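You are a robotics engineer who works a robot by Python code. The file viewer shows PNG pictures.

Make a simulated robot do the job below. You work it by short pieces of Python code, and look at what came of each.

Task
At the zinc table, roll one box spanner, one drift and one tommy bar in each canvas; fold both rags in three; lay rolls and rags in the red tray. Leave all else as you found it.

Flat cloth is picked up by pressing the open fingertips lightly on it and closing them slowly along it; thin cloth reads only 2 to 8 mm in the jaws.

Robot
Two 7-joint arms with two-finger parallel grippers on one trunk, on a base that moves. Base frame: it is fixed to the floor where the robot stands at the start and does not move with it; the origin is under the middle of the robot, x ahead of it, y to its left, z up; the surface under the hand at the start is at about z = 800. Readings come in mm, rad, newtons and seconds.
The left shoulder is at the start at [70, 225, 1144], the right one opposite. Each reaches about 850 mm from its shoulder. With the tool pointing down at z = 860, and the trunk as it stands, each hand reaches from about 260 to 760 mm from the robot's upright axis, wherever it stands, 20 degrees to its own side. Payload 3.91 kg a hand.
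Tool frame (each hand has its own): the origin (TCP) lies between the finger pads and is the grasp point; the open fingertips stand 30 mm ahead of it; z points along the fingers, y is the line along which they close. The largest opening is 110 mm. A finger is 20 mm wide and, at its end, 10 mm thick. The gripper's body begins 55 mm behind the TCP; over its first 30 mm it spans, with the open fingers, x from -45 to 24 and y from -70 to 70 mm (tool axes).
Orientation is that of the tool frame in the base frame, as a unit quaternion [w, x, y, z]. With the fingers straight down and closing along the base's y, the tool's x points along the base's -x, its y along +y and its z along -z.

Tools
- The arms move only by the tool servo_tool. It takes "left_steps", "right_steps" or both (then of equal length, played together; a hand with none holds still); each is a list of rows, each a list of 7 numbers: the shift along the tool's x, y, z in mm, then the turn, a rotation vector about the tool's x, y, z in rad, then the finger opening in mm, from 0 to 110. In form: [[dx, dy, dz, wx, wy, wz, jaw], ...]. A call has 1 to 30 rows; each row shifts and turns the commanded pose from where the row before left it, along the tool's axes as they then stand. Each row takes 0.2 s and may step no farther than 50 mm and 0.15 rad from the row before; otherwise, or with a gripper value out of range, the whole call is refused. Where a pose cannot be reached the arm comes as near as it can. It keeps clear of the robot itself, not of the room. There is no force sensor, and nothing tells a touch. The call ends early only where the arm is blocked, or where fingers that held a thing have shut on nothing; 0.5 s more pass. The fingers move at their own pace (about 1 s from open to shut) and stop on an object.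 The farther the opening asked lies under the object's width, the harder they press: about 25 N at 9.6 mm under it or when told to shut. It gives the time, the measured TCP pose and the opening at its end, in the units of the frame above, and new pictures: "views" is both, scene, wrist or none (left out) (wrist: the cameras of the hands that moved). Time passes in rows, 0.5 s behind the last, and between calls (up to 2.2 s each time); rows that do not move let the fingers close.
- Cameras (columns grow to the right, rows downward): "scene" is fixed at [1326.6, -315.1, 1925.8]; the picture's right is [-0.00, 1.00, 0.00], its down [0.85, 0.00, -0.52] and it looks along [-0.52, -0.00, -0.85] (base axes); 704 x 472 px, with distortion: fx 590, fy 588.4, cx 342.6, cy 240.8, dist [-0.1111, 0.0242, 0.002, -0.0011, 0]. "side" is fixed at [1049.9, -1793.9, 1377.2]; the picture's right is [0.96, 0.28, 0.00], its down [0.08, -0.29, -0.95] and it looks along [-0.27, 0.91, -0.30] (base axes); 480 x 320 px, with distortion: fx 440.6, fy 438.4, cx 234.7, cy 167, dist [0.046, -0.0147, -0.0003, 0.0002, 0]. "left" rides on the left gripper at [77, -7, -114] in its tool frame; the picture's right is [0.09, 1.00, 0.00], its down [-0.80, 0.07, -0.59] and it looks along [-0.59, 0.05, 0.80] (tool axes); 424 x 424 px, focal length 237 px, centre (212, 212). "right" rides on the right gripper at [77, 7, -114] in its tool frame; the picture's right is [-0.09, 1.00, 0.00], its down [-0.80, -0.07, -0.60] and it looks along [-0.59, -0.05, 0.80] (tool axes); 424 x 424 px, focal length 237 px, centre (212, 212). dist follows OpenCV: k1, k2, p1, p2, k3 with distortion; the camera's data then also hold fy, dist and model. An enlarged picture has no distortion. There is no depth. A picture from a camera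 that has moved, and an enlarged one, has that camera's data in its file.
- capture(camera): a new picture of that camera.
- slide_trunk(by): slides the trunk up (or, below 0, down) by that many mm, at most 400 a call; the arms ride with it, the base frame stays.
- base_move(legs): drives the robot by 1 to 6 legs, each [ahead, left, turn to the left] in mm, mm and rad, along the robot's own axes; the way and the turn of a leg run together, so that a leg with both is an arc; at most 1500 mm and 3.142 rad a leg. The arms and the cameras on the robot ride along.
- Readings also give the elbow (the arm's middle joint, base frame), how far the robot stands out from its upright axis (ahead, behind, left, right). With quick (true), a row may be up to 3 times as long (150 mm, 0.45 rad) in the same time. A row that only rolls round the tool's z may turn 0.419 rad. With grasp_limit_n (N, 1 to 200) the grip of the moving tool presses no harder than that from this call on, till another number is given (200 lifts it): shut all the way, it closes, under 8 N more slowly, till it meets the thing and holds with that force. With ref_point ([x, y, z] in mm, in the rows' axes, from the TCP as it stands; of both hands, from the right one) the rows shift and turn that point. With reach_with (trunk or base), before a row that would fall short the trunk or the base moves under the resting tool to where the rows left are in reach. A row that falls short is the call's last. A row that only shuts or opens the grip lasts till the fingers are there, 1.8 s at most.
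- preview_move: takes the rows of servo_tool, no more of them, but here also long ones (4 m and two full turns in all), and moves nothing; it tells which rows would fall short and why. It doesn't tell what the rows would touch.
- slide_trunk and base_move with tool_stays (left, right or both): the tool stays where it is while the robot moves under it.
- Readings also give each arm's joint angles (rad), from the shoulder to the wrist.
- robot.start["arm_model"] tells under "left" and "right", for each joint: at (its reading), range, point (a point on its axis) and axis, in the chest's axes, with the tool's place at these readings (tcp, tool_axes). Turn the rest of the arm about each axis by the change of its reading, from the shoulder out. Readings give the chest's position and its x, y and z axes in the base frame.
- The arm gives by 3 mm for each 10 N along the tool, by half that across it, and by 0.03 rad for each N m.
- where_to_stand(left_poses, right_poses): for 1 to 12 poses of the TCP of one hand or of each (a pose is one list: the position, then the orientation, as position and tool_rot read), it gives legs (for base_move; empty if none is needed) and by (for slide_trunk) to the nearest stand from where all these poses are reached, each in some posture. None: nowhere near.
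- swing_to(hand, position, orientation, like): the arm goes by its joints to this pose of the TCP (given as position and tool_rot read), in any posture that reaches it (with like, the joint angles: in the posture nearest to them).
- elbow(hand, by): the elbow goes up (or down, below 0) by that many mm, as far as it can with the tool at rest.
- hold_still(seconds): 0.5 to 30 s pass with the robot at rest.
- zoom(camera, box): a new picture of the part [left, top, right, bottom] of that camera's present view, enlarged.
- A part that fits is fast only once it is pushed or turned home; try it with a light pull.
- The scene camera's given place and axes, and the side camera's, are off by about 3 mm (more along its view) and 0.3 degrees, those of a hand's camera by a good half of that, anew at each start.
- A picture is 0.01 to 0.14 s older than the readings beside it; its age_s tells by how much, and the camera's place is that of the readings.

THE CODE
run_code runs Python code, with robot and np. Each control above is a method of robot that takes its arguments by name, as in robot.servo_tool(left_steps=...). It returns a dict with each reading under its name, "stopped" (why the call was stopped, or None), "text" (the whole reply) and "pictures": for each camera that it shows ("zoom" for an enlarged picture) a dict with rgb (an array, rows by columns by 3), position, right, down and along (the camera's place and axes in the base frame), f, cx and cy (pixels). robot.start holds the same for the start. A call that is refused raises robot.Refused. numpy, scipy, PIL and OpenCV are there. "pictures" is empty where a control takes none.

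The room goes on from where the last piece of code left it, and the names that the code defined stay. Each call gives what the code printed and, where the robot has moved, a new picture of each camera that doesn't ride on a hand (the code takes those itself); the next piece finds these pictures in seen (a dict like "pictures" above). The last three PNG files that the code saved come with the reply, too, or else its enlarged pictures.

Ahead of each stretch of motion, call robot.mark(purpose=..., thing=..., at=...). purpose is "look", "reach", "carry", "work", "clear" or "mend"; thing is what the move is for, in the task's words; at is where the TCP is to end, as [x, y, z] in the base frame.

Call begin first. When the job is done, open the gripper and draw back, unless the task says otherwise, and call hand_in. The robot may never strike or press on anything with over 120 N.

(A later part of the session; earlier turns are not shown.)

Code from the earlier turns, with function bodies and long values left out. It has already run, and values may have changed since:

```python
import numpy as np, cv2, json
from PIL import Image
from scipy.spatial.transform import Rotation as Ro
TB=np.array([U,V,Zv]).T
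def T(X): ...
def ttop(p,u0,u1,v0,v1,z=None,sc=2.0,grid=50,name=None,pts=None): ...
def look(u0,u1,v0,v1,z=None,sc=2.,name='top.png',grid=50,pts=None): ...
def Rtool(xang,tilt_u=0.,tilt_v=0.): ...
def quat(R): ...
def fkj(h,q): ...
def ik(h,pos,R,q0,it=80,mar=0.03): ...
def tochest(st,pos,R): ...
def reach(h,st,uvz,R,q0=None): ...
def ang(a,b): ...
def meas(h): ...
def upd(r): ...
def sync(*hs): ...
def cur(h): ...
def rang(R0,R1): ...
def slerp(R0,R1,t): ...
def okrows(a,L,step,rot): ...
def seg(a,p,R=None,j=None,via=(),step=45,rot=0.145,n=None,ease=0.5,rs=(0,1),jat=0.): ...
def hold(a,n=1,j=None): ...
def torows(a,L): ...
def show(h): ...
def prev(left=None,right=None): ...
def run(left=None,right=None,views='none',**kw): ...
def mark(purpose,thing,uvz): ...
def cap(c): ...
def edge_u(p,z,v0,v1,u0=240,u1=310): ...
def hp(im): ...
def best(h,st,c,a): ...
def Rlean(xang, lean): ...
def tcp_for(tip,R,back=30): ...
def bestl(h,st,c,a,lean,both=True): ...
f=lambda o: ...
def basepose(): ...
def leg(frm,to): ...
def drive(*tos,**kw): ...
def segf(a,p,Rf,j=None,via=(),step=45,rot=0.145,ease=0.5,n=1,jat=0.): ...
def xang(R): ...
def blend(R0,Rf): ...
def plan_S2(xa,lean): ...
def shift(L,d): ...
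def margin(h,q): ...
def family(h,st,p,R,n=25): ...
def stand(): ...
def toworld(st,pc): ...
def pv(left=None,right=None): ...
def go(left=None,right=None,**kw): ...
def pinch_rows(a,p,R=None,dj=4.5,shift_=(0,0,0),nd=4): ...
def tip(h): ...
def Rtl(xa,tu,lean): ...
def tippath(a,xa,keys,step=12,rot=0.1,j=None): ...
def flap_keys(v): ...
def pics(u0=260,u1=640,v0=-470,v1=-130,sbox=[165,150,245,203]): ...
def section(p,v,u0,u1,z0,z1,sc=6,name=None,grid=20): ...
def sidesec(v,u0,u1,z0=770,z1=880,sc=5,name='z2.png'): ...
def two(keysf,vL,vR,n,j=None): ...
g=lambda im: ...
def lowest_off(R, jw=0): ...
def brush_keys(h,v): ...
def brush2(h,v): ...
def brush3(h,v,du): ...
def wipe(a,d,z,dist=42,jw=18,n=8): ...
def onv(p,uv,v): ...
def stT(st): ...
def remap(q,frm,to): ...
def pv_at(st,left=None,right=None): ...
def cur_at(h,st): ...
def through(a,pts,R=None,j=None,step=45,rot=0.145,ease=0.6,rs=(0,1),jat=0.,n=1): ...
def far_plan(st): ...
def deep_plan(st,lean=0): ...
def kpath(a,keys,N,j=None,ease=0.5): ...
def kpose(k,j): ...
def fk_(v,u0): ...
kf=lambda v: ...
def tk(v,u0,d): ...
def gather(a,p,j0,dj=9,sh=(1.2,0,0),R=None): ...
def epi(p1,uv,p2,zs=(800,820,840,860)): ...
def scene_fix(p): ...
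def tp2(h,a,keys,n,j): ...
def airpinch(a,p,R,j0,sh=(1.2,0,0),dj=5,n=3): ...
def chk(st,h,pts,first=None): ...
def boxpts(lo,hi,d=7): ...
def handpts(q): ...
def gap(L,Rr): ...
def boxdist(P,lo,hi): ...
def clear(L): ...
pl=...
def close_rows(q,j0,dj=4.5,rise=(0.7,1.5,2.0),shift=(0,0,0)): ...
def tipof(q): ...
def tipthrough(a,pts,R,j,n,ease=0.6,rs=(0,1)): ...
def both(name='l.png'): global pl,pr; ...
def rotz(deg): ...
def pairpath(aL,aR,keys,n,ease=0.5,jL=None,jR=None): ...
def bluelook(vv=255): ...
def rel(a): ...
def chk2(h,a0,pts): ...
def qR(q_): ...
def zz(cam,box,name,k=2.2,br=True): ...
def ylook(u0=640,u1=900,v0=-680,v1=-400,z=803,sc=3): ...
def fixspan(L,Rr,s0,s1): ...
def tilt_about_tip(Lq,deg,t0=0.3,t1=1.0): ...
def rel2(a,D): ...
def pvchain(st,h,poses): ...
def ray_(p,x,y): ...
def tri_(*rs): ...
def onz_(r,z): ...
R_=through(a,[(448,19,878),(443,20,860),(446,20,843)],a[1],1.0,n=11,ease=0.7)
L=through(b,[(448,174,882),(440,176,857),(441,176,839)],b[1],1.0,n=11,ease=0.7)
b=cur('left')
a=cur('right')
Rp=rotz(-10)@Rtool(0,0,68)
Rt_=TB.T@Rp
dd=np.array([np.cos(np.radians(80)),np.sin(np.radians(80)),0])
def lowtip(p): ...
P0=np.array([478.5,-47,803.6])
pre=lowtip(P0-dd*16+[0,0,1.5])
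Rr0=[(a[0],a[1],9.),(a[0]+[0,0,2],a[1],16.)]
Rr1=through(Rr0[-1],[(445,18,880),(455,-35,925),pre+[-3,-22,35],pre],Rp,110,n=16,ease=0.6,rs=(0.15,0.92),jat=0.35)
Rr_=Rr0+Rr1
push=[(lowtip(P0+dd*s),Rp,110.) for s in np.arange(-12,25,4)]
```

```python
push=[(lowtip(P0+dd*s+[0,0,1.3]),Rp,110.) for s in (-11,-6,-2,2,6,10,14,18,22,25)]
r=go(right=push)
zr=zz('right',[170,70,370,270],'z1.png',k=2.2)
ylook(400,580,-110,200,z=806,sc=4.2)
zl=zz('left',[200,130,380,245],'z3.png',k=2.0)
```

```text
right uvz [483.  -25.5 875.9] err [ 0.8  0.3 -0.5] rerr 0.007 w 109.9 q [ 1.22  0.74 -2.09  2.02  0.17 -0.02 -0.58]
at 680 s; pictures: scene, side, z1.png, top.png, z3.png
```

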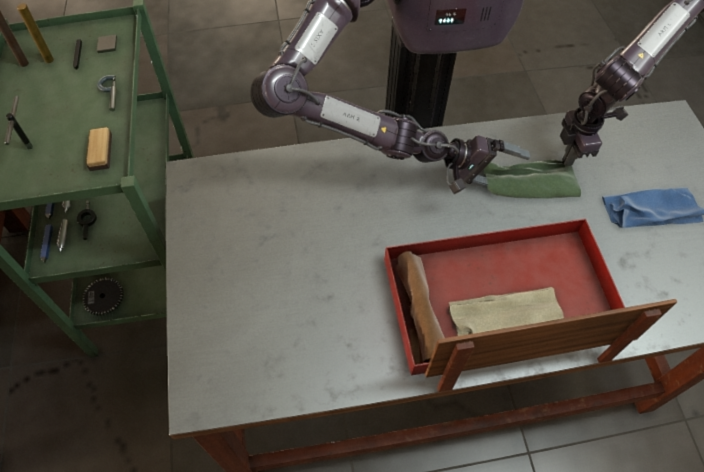

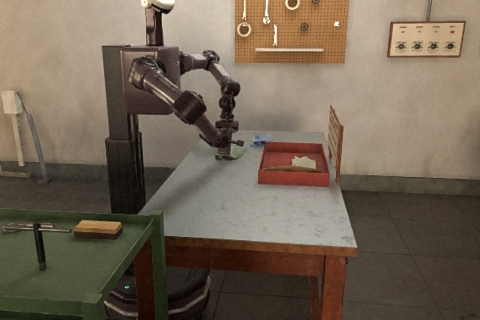

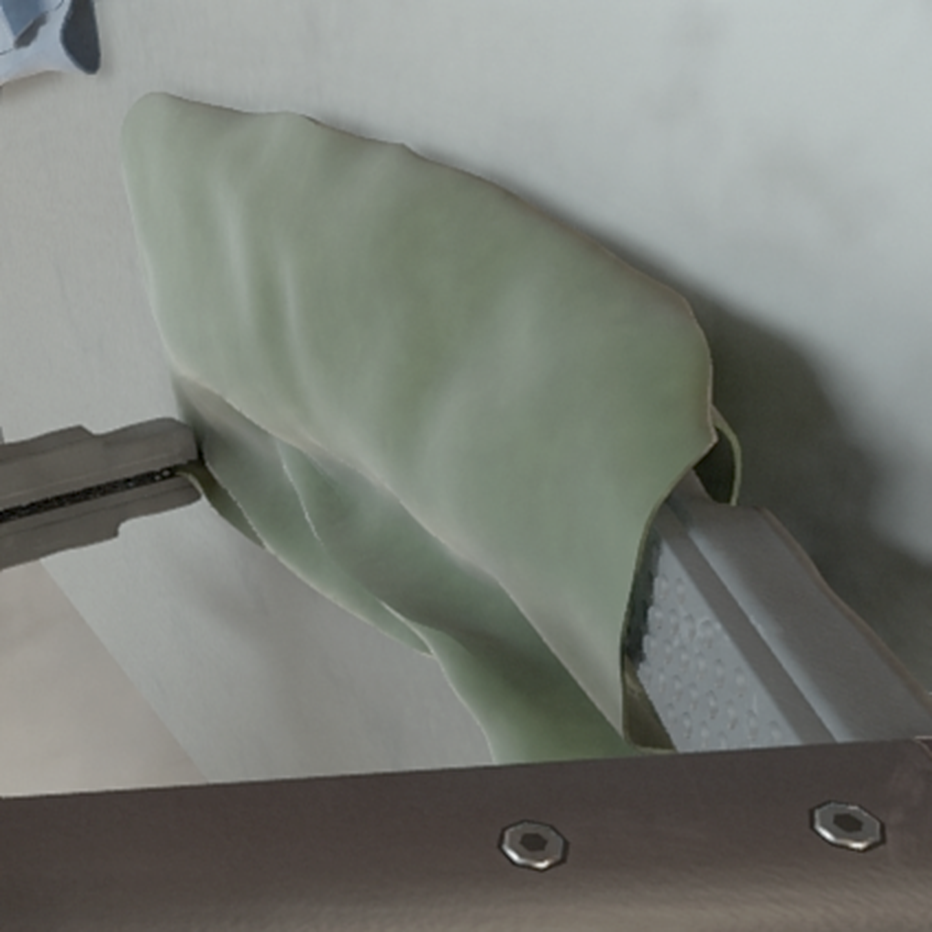

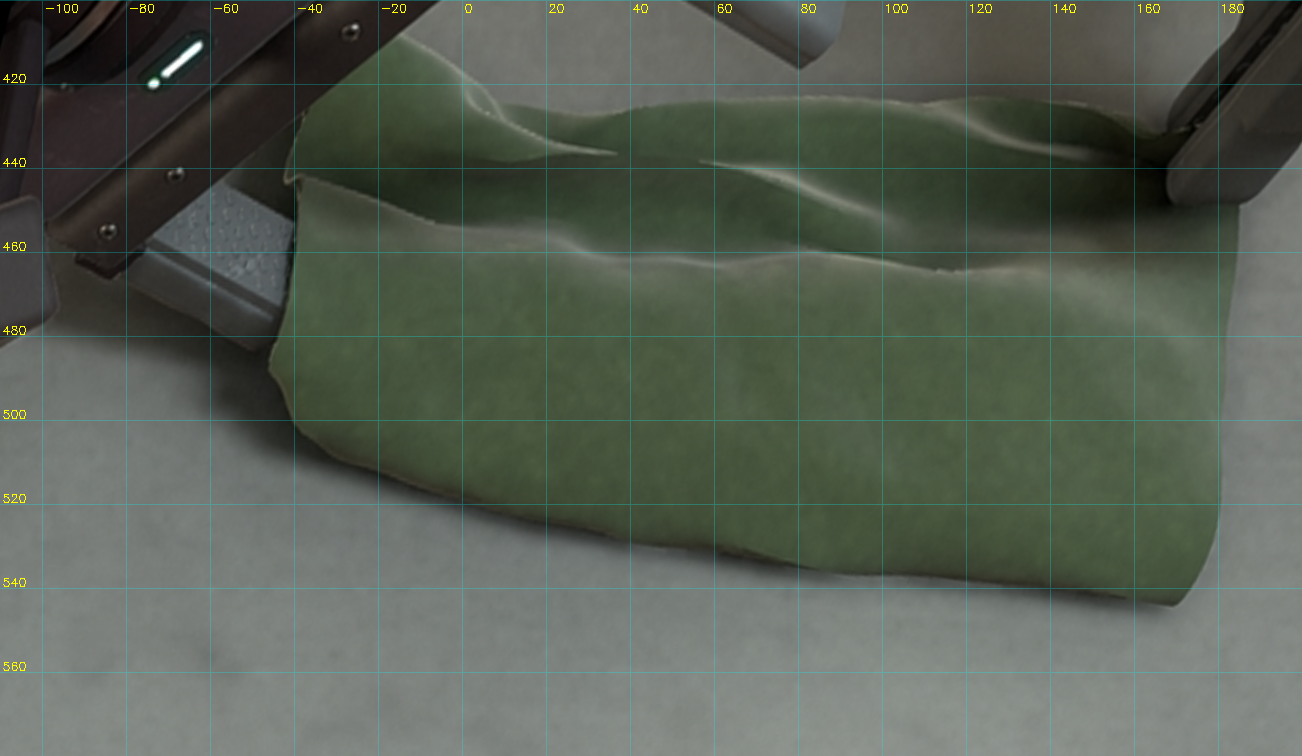

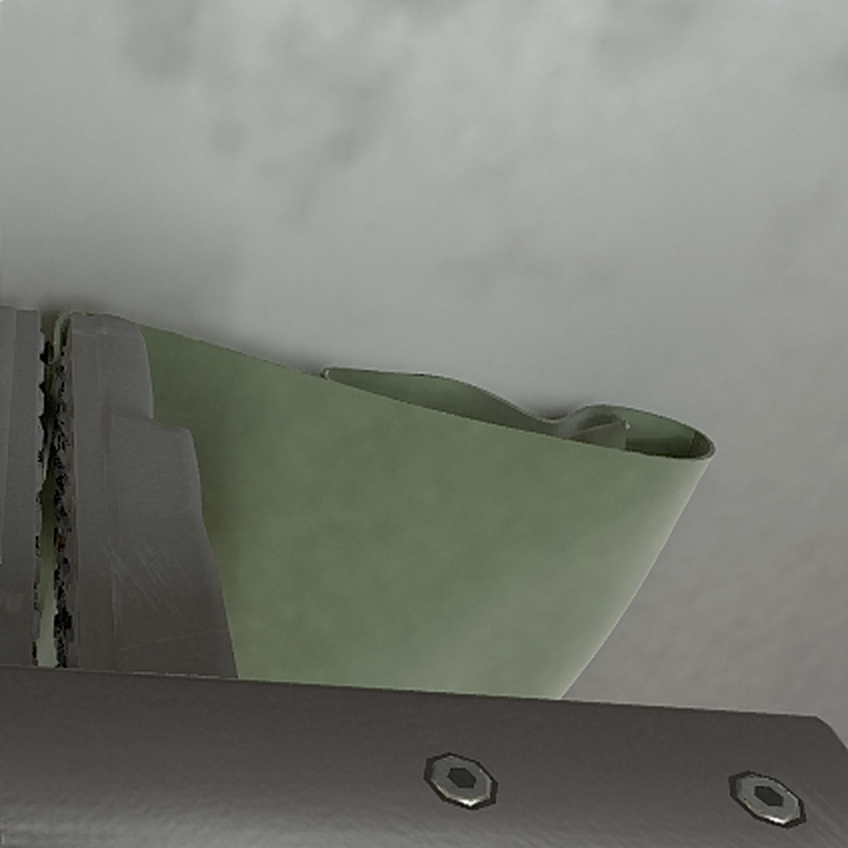

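```python
b=cur('left'); a=cur('right')
R1=seg(a,lowtip(P0-dd*22+[0,0,2.5]),Rp,110,n=6,ease=0.5)
R2=through(R1[-1],[R1[-1][0]+[-3,-35,30],(485,-180,950),(520,-225,965)],Rtool(-90),62,n=17,ease=0.6,rs=(0.12,1),jat=0.4)
R_=R1+R2
L0=hold(b,2)+[(b[0],b[1],9.),(b[0]+[0,0,2],b[1],16.)]
B_=through(L0[-1],[(441,176,875),(462,135,905),(495,70,900),(500,61,872)],b[1],78,n=19,ease=0.6,jat=0.3)
xs=np.clip((np.arange(1,20)/19-0.14)/0.80,0,1)
L=L0+[(q[0],Rtool(90-190*x),q[2]) for q,x in zip(B_,xs)]
print(len(L),len(R_),gap(L,R_),clear(L))
print([int(handpts(q)[:,2].min()) for q in R_])
print(np.round([np.linalg.norm(Ro.from_matrix(p[1].T@q[1]).as_rotvec()) for p,q in zip([b]+L,L)],2))
print(pv(L,R_)[:400])
print(pvchain(stand(),'left',[((500,61,872),Rtool(-100)),((500,61,831),Rtool(-100)),((640,80,965),Rtool(-50)),((772,100,965),Rtool(0)),((772,80,850),Rtool(0))]))
```

```text
23 23 [108, 116, 125, 135, 143, 148, 150, 142, 133, 127, 129, 137, 153, 152, 154, 157, 143, 123, 116, 126, 129, 132, 132] {'sign': 338, 'near': 82, 'far': 332, 'lw': 97, 'rw': 323}
[802, 802, 802, 802, 803, 803, 807, 812, 818, 825, 833, 842, 869, 878, 886, 894, 902, 909, 915, 920, 926, 930, 935]
[0.   0.   0.   0.   0.   0.   0.07 0.22 0.22 0.22 0.22 0.22 0.22 0.22
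 0.22 0.22 0.22 0.22 0.22 0.22 0.22 0.19 0.  ]
every row is in reach
left hand would fall short: row 11, 12, 13, 14, 15, 16, 17, 18, 19, 20, 21, 22, 23, 24, 25, 26, 27, 28, 29, 30 (row 11: joint 5, 7 at its end (1 is at the shoulder); short by 7.0 mm and 0.122 rad; ano
at 680 s; pictures: scene, side
```

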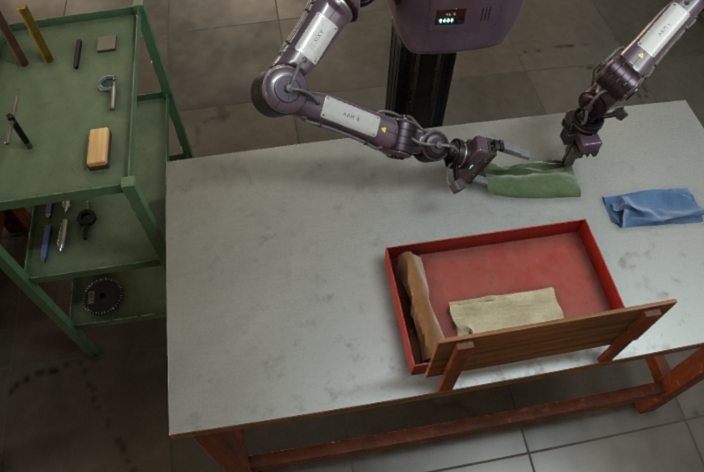

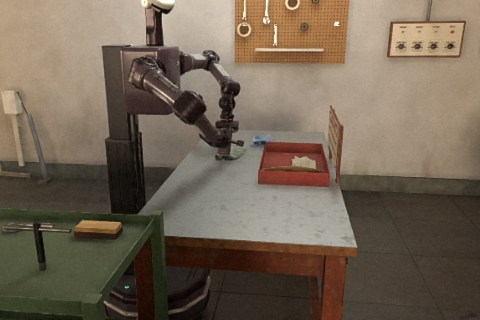

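```python
print(pvchain(stand(),'left',[((470,120,905),Rtool(-5)),((500,61,872),Rtool(-100)),((500,61,831),Rtool(-100)),((640,80,965),Rtool(-50)),((772,100,965),Rtool(0)),((772,80,850),Rtool(0))]))
L0=hold(b,1)+[(b[0],b[1],9.),(b[0]+[0,0,2],b[1],16.)]
B_=through(L0[-1],[(441,176,878),(462,135,905),(495,70,900),(500,61,872)],b[1],78,n=27,ease=0.3,jat=0.3)
xs=np.clip((np.arange(1,28)-3)/23.5,0,1)
L=L0+[(q[0],Rtool(90-190*x),q[2]) for q,x in zip(B_,xs)]
print(len(L),okrows(b,L,45,0.146),okrows(a,R_,48,0.146),min(gap(L,R_)),[int(q[0][2]) for q in L])
print(pv(L,R_)[:300])
```

```text
ok
30 True True 108 [839, 839, 841, 846, 852, 858, 864, 871, 879, 885, 891, 895, 899, 902, 904, 904, 904, 904, 904, 904, 903, 903, 902, 901, 900, 895, 888, 882, 877, 871]
every row is in reach
at 680 s; pictures: scene, side
```

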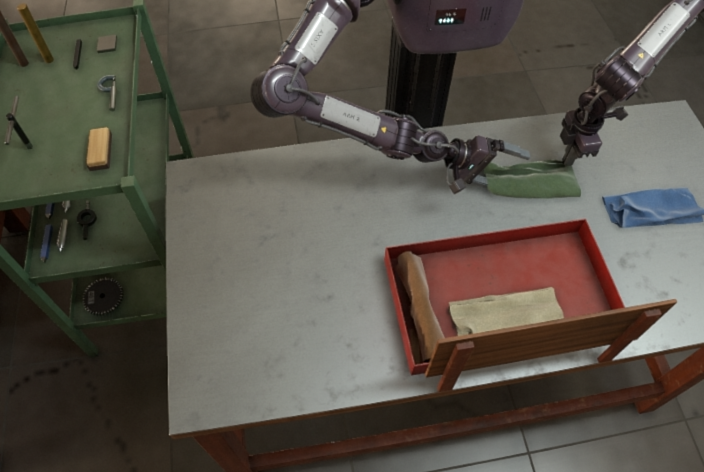

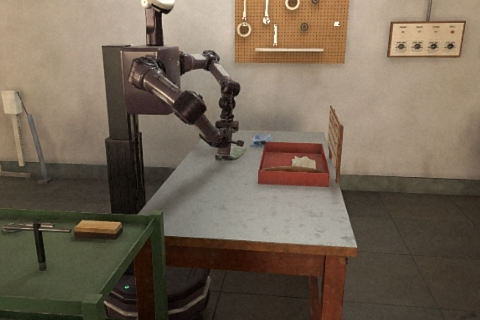

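```python
mark('reach','green roll',(500,61,831))
r=go(left=L,right=R_)
both()
ylook(390,580,-80,230,z=810,sc=4.3)
sidesec(-45,400,570,785,900,7.8,'z2.png')
```

```text
left uvz [499.4  60.5 872.6] err [-0.6 -0.5  0.6] rerr 0.006 w 77.6 q [ 1.82  0.7  -2.15  2.13 -1.12 -0.06 -1.95]
right uvz [ 520.7 -224.8  964.6] err [ 0.7  0.2 -0.4] rerr 0.004 w 61.6 q [ 2.    0.64 -2.    2.12 -1.25  0.19  1.44]
at 687 s; pictures: scene, side, l.png, top.png, z2.png
```

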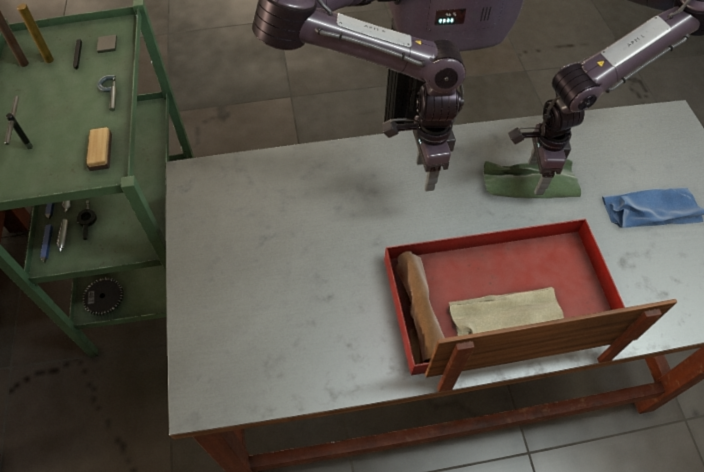

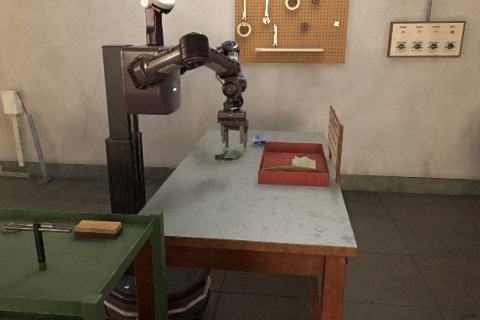

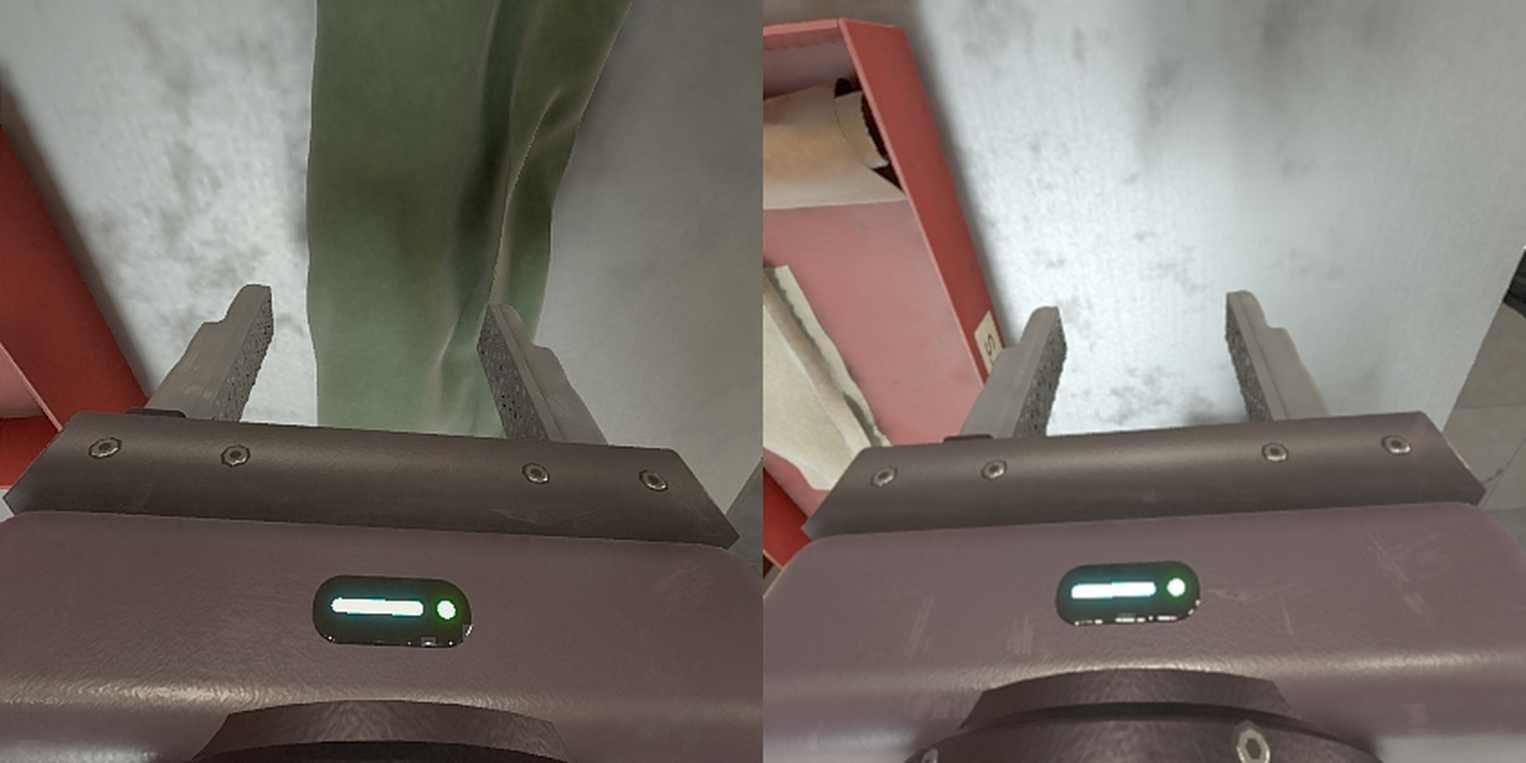

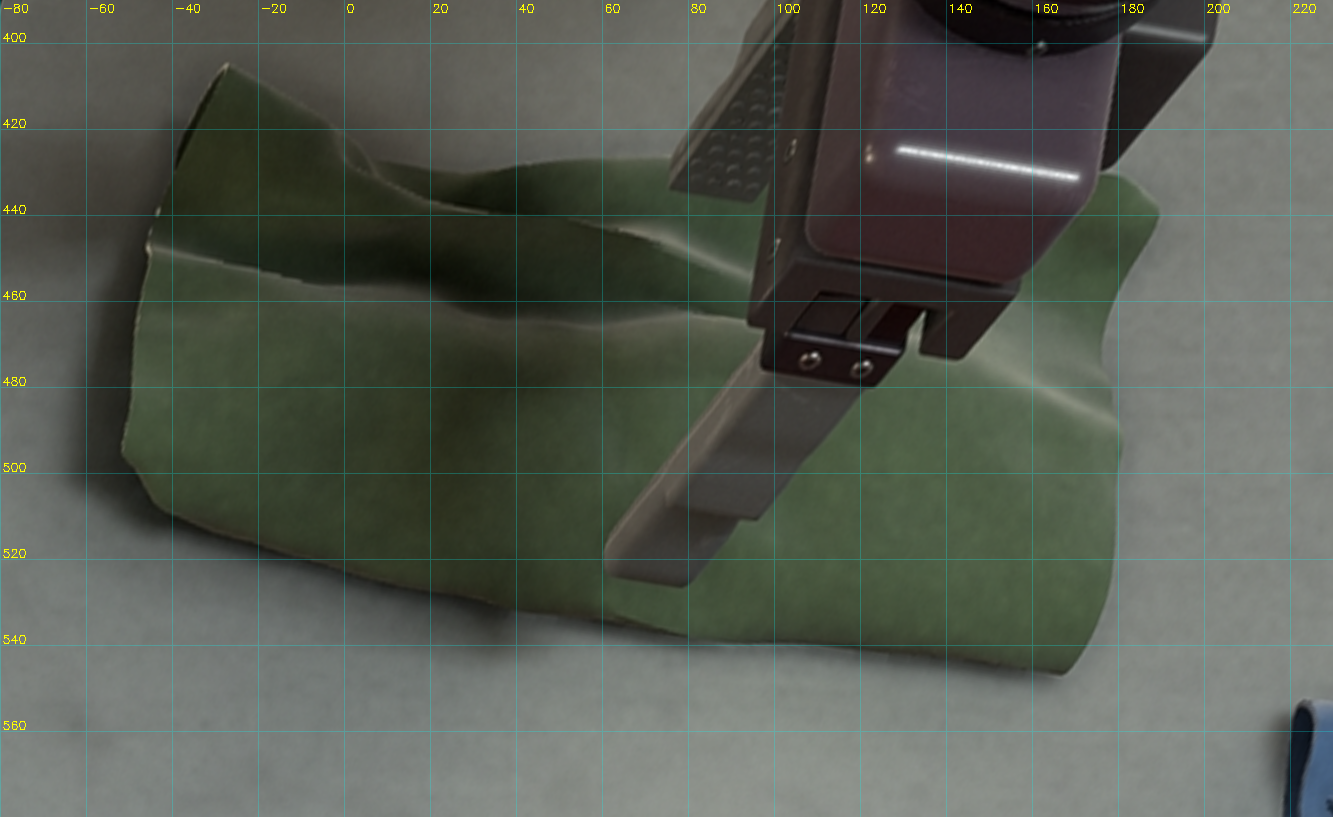

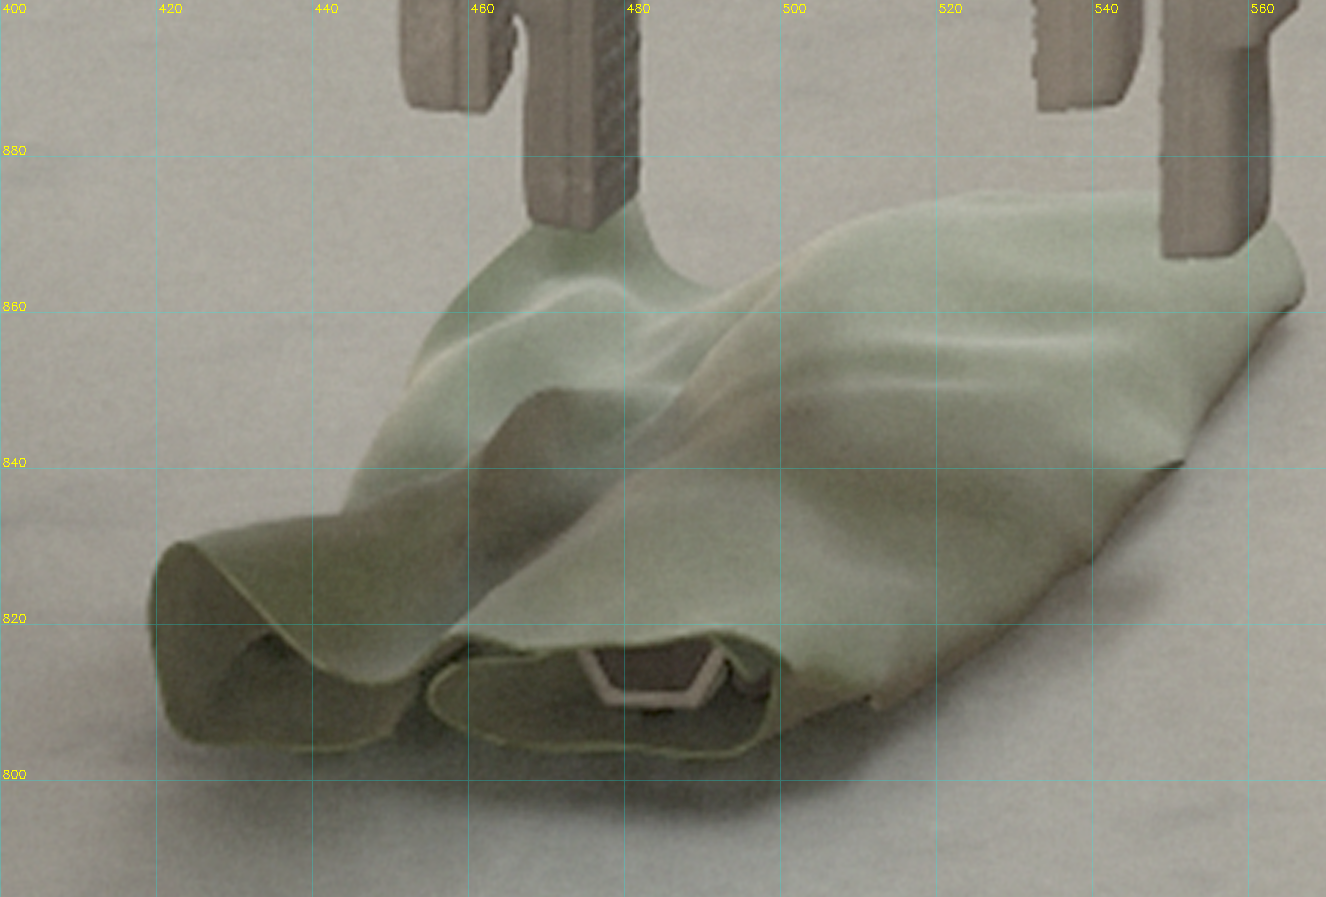

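```python
ttop(pl,410,560,-20,150,812,7,10,'top.png')
im=np.array(Image.open('top.png').convert('RGB')).astype(float); Image.fromarray(np.clip((im/255)**0.85*480,0,255).astype('uint8')).save('top.png')
```

```text
at 687 s; pictures: top.png
```

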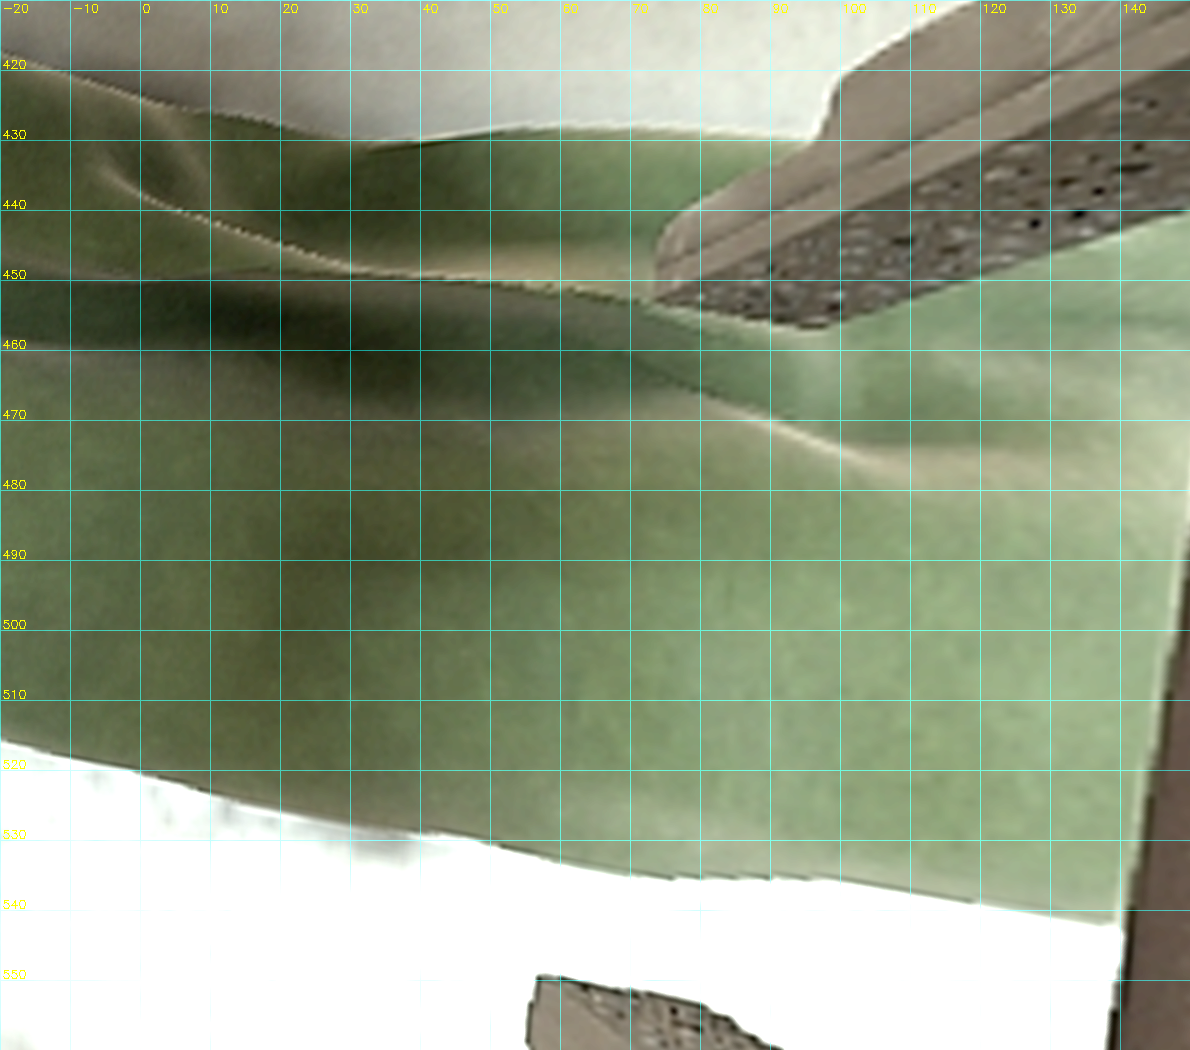

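```python
b=cur('left')
L=seg(b,(502.5,61,832.0),b[1],70,via=[(502.5,61,860)],n=7,ease=0.8); q=L[-1]
js=list(np.arange(66,25,-4))
L+=[(q[0]+np.array([0.985,-0.17,0])*min(3,0.5*(i+1)),q[1],float(j)) for i,j in enumerate(js)]
L+=[(L[-1][0],q[1],22.)]
r=go(left=L)
both()
ylook(390,580,-80,230,z=810,sc=4.3)
sidesec(-45,400,570,785,900,7.8,'z2.png')
```

```text
left uvz [505.3  60.3 832.4] err [-0.1 -0.2  0.4] rerr 0.005 w 32.2 q [ 1.72  0.66 -2.19  2.04 -1.04 -0.13 -2.  ]
at 692 s; pictures: scene, side, l.png, top.png, z2.png
```

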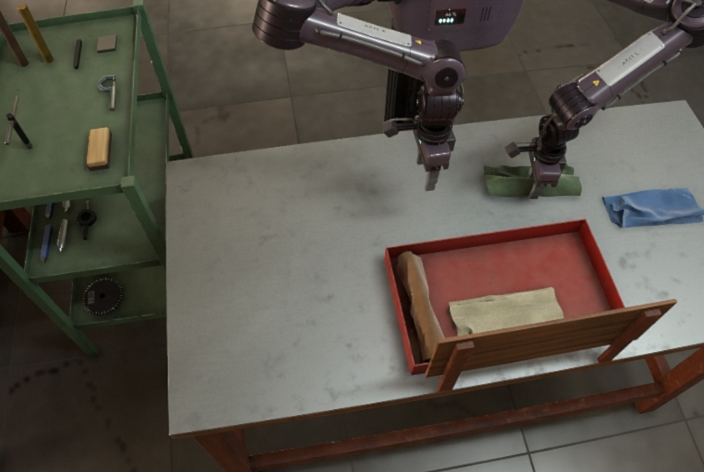

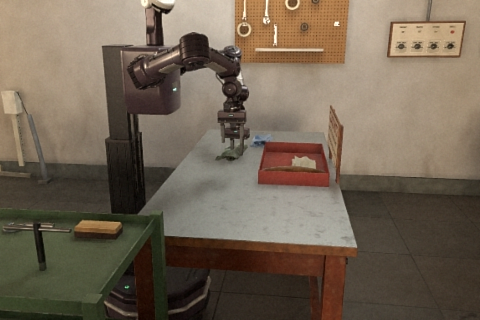

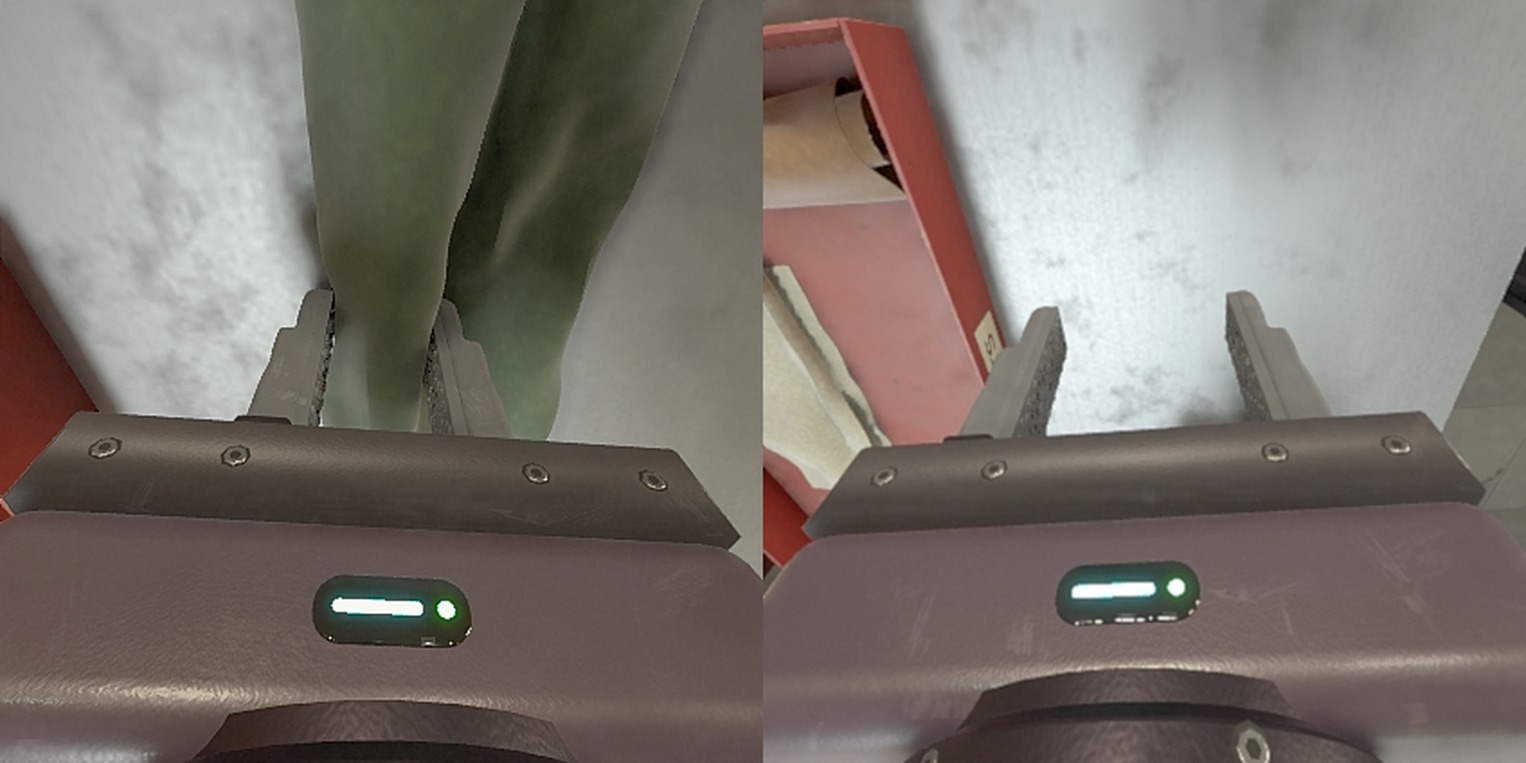

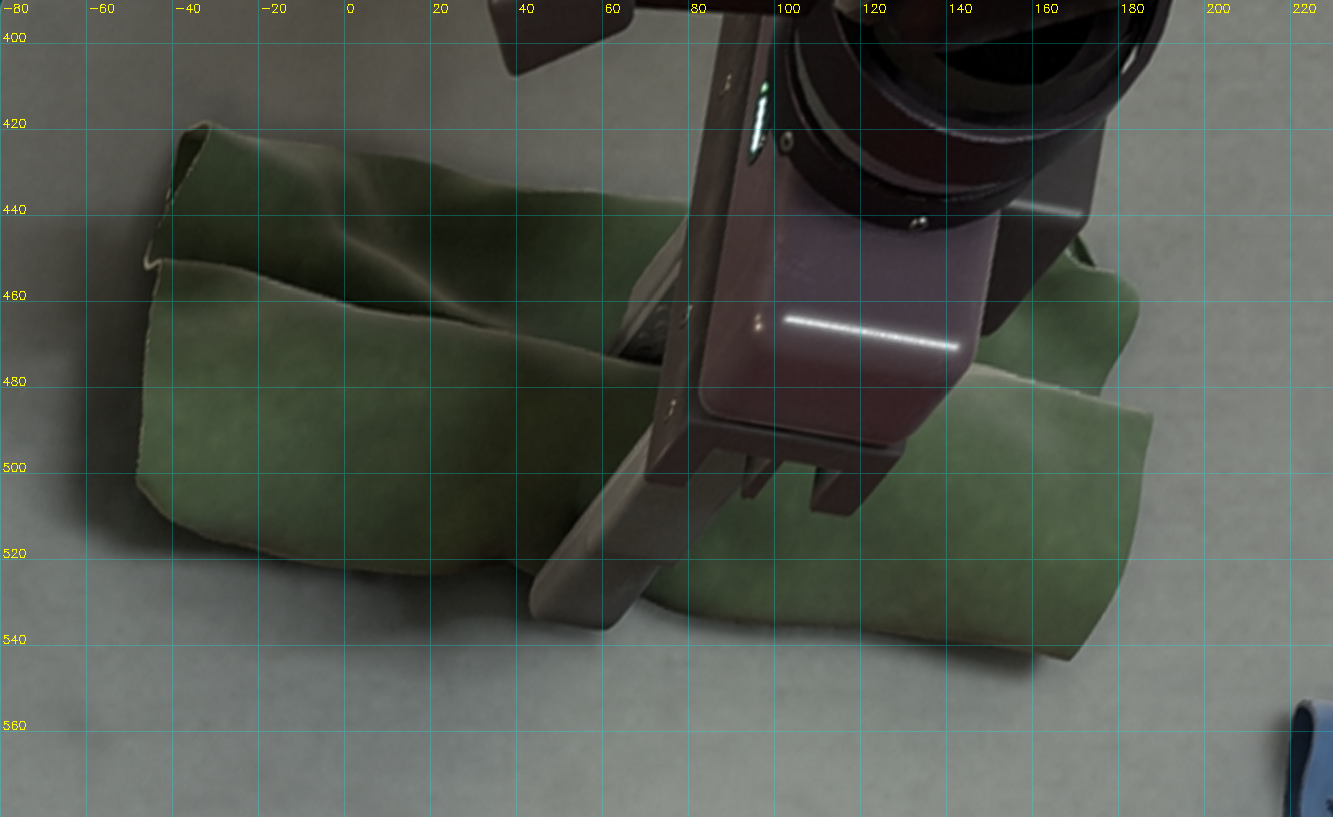

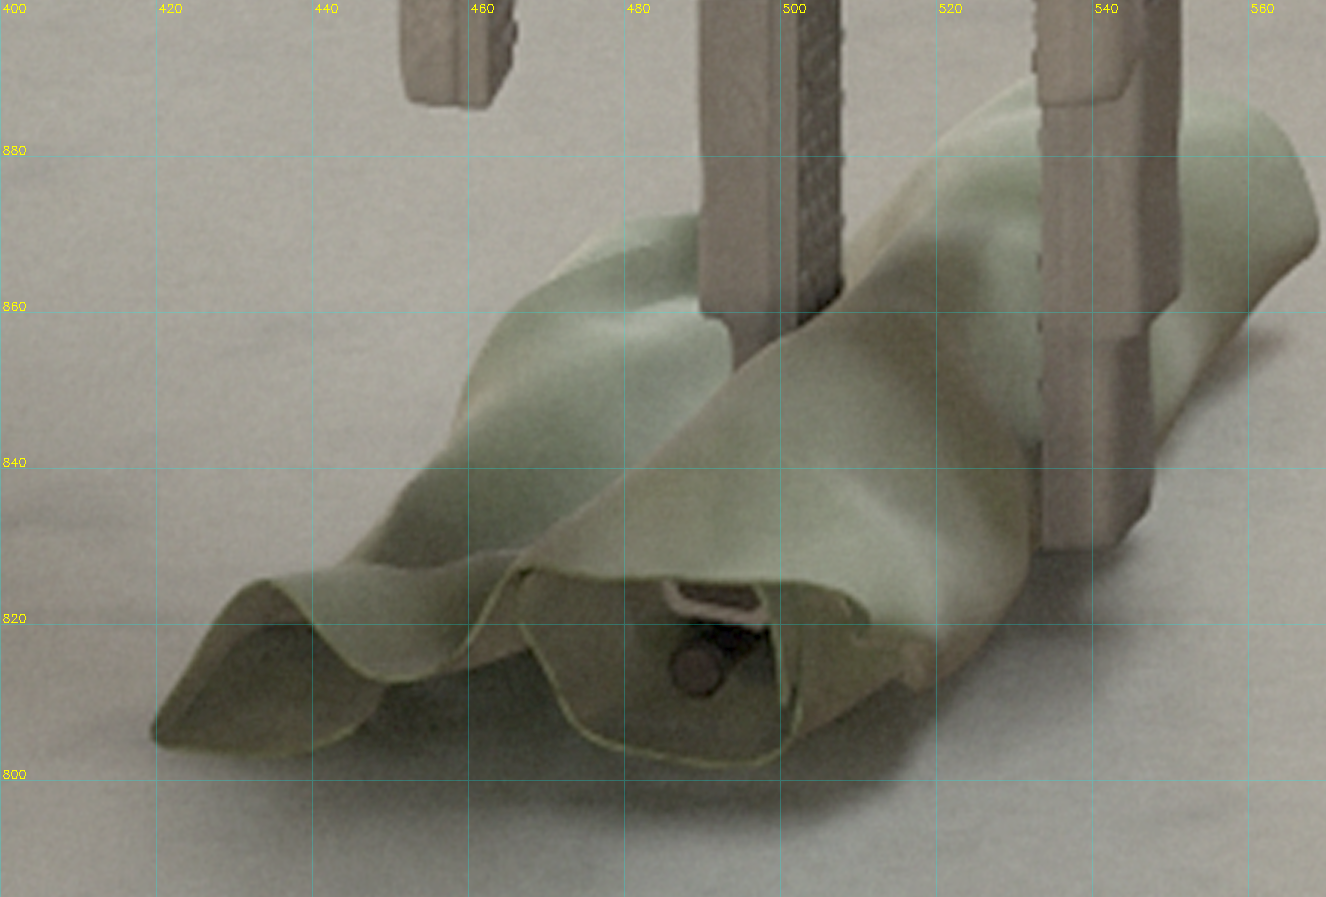

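```python
b=cur('left')
nn=np.array([0.985,-0.17,0])
L=[(b[0],b[1],30.),(b[0]+[0,0,0.5],b[1],36.)]+[(b[0]+[0,0,0.5+3.15*i],b[1],36.) for i in range(1,5)]
q=L[-1]
L+=[(q[0]+nn*0.5*(i+1),q[1],float(j)) for i,j in enumerate((32.5,29,25.5,22,18,14))]
L+=[(L[-1][0],q[1],0.)]
r=go(left=L)
both()
sidesec(-45,400,570,785,900,7.8,'z2.png')
```

```text
left uvz [508.   59.6 845.7] err [-0.4 -0.3  0.6] rerr 0.005 w 21.6 q [ 1.75  0.67 -2.17  2.05 -1.07 -0.09 -2.  ]
at 696 s; pictures: scene, side, l.png, z2.png
```

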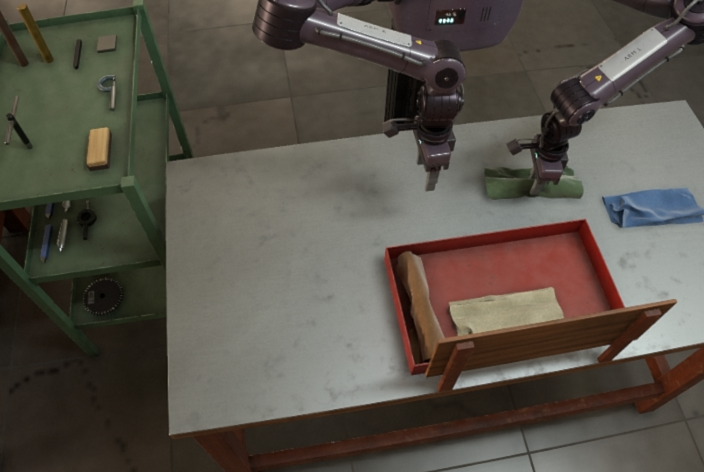

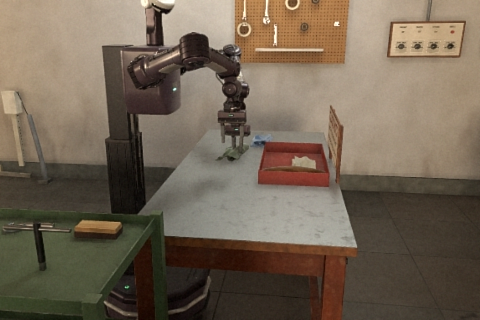

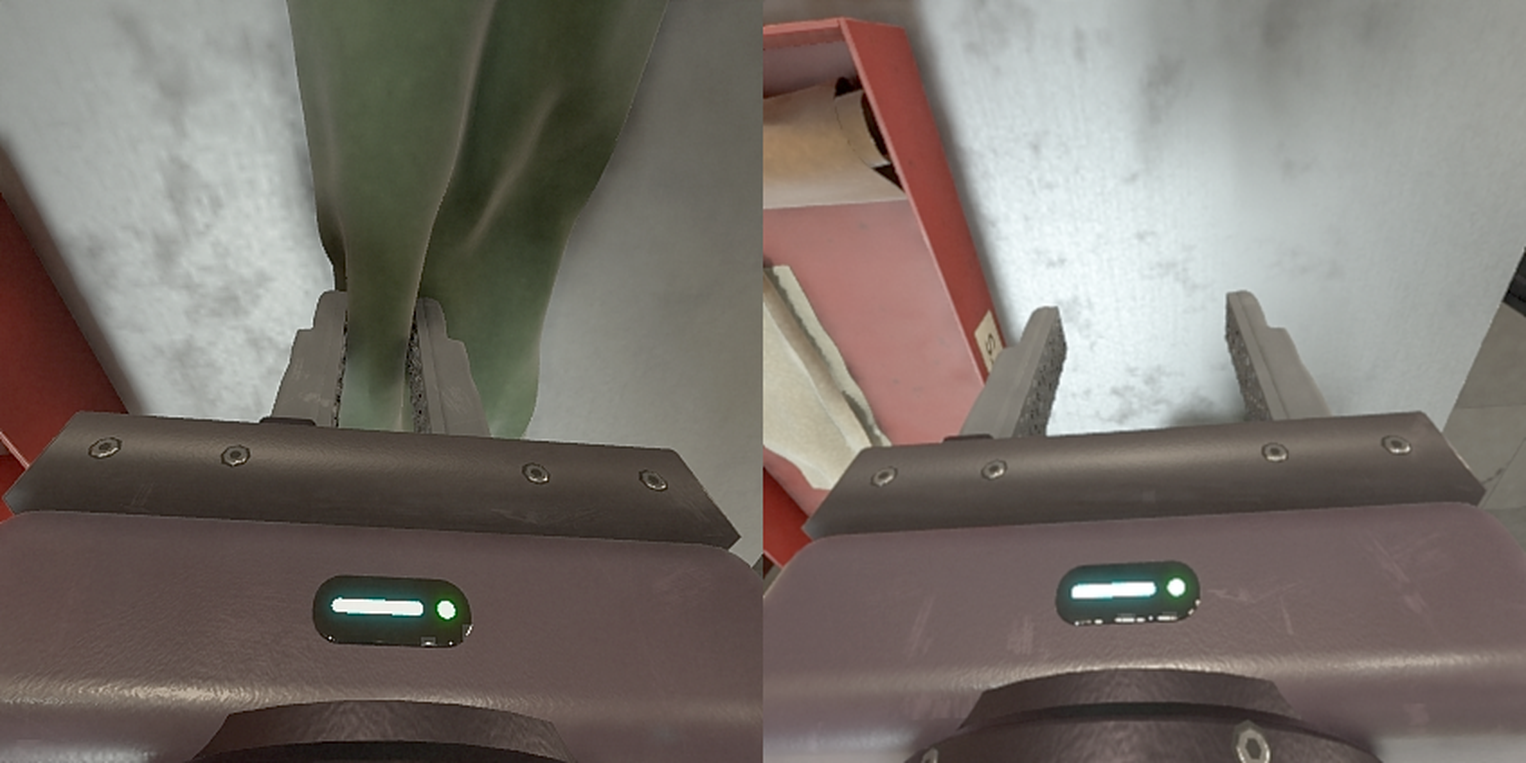

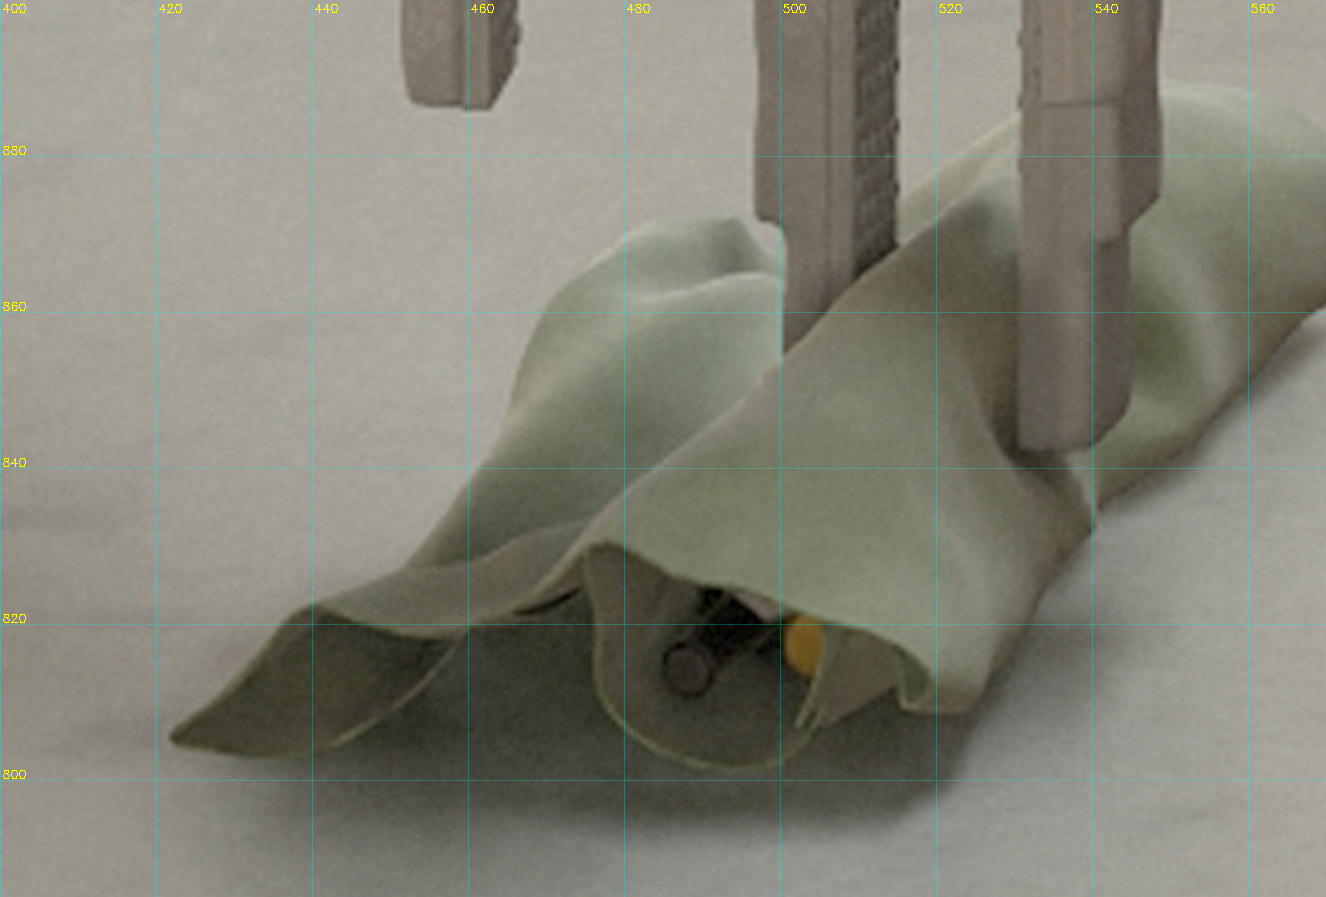

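```python
b=cur('left')
mark('carry','green roll',(772,80,850))
L=[(b[0]+np.array([0,0,1.7*i]),b[1],0.) for i in range(1,15)]
r=go(left=L)
both()
sidesec(-45,410,580,785,910,7.8,'z2.png')
zz('scene',[470,120,600,215],'z1.png',k=1.8)
```

```text
left uvz [508.1  59.5 868.2] err [-0.4 -0.4 -0.7] rerr 0.005 w 21.4 q [ 1.8   0.7  -2.14  2.09 -1.12 -0.05 -1.98]
at 699 s; pictures: scene, side, l.png, z2.png, z1.png
```

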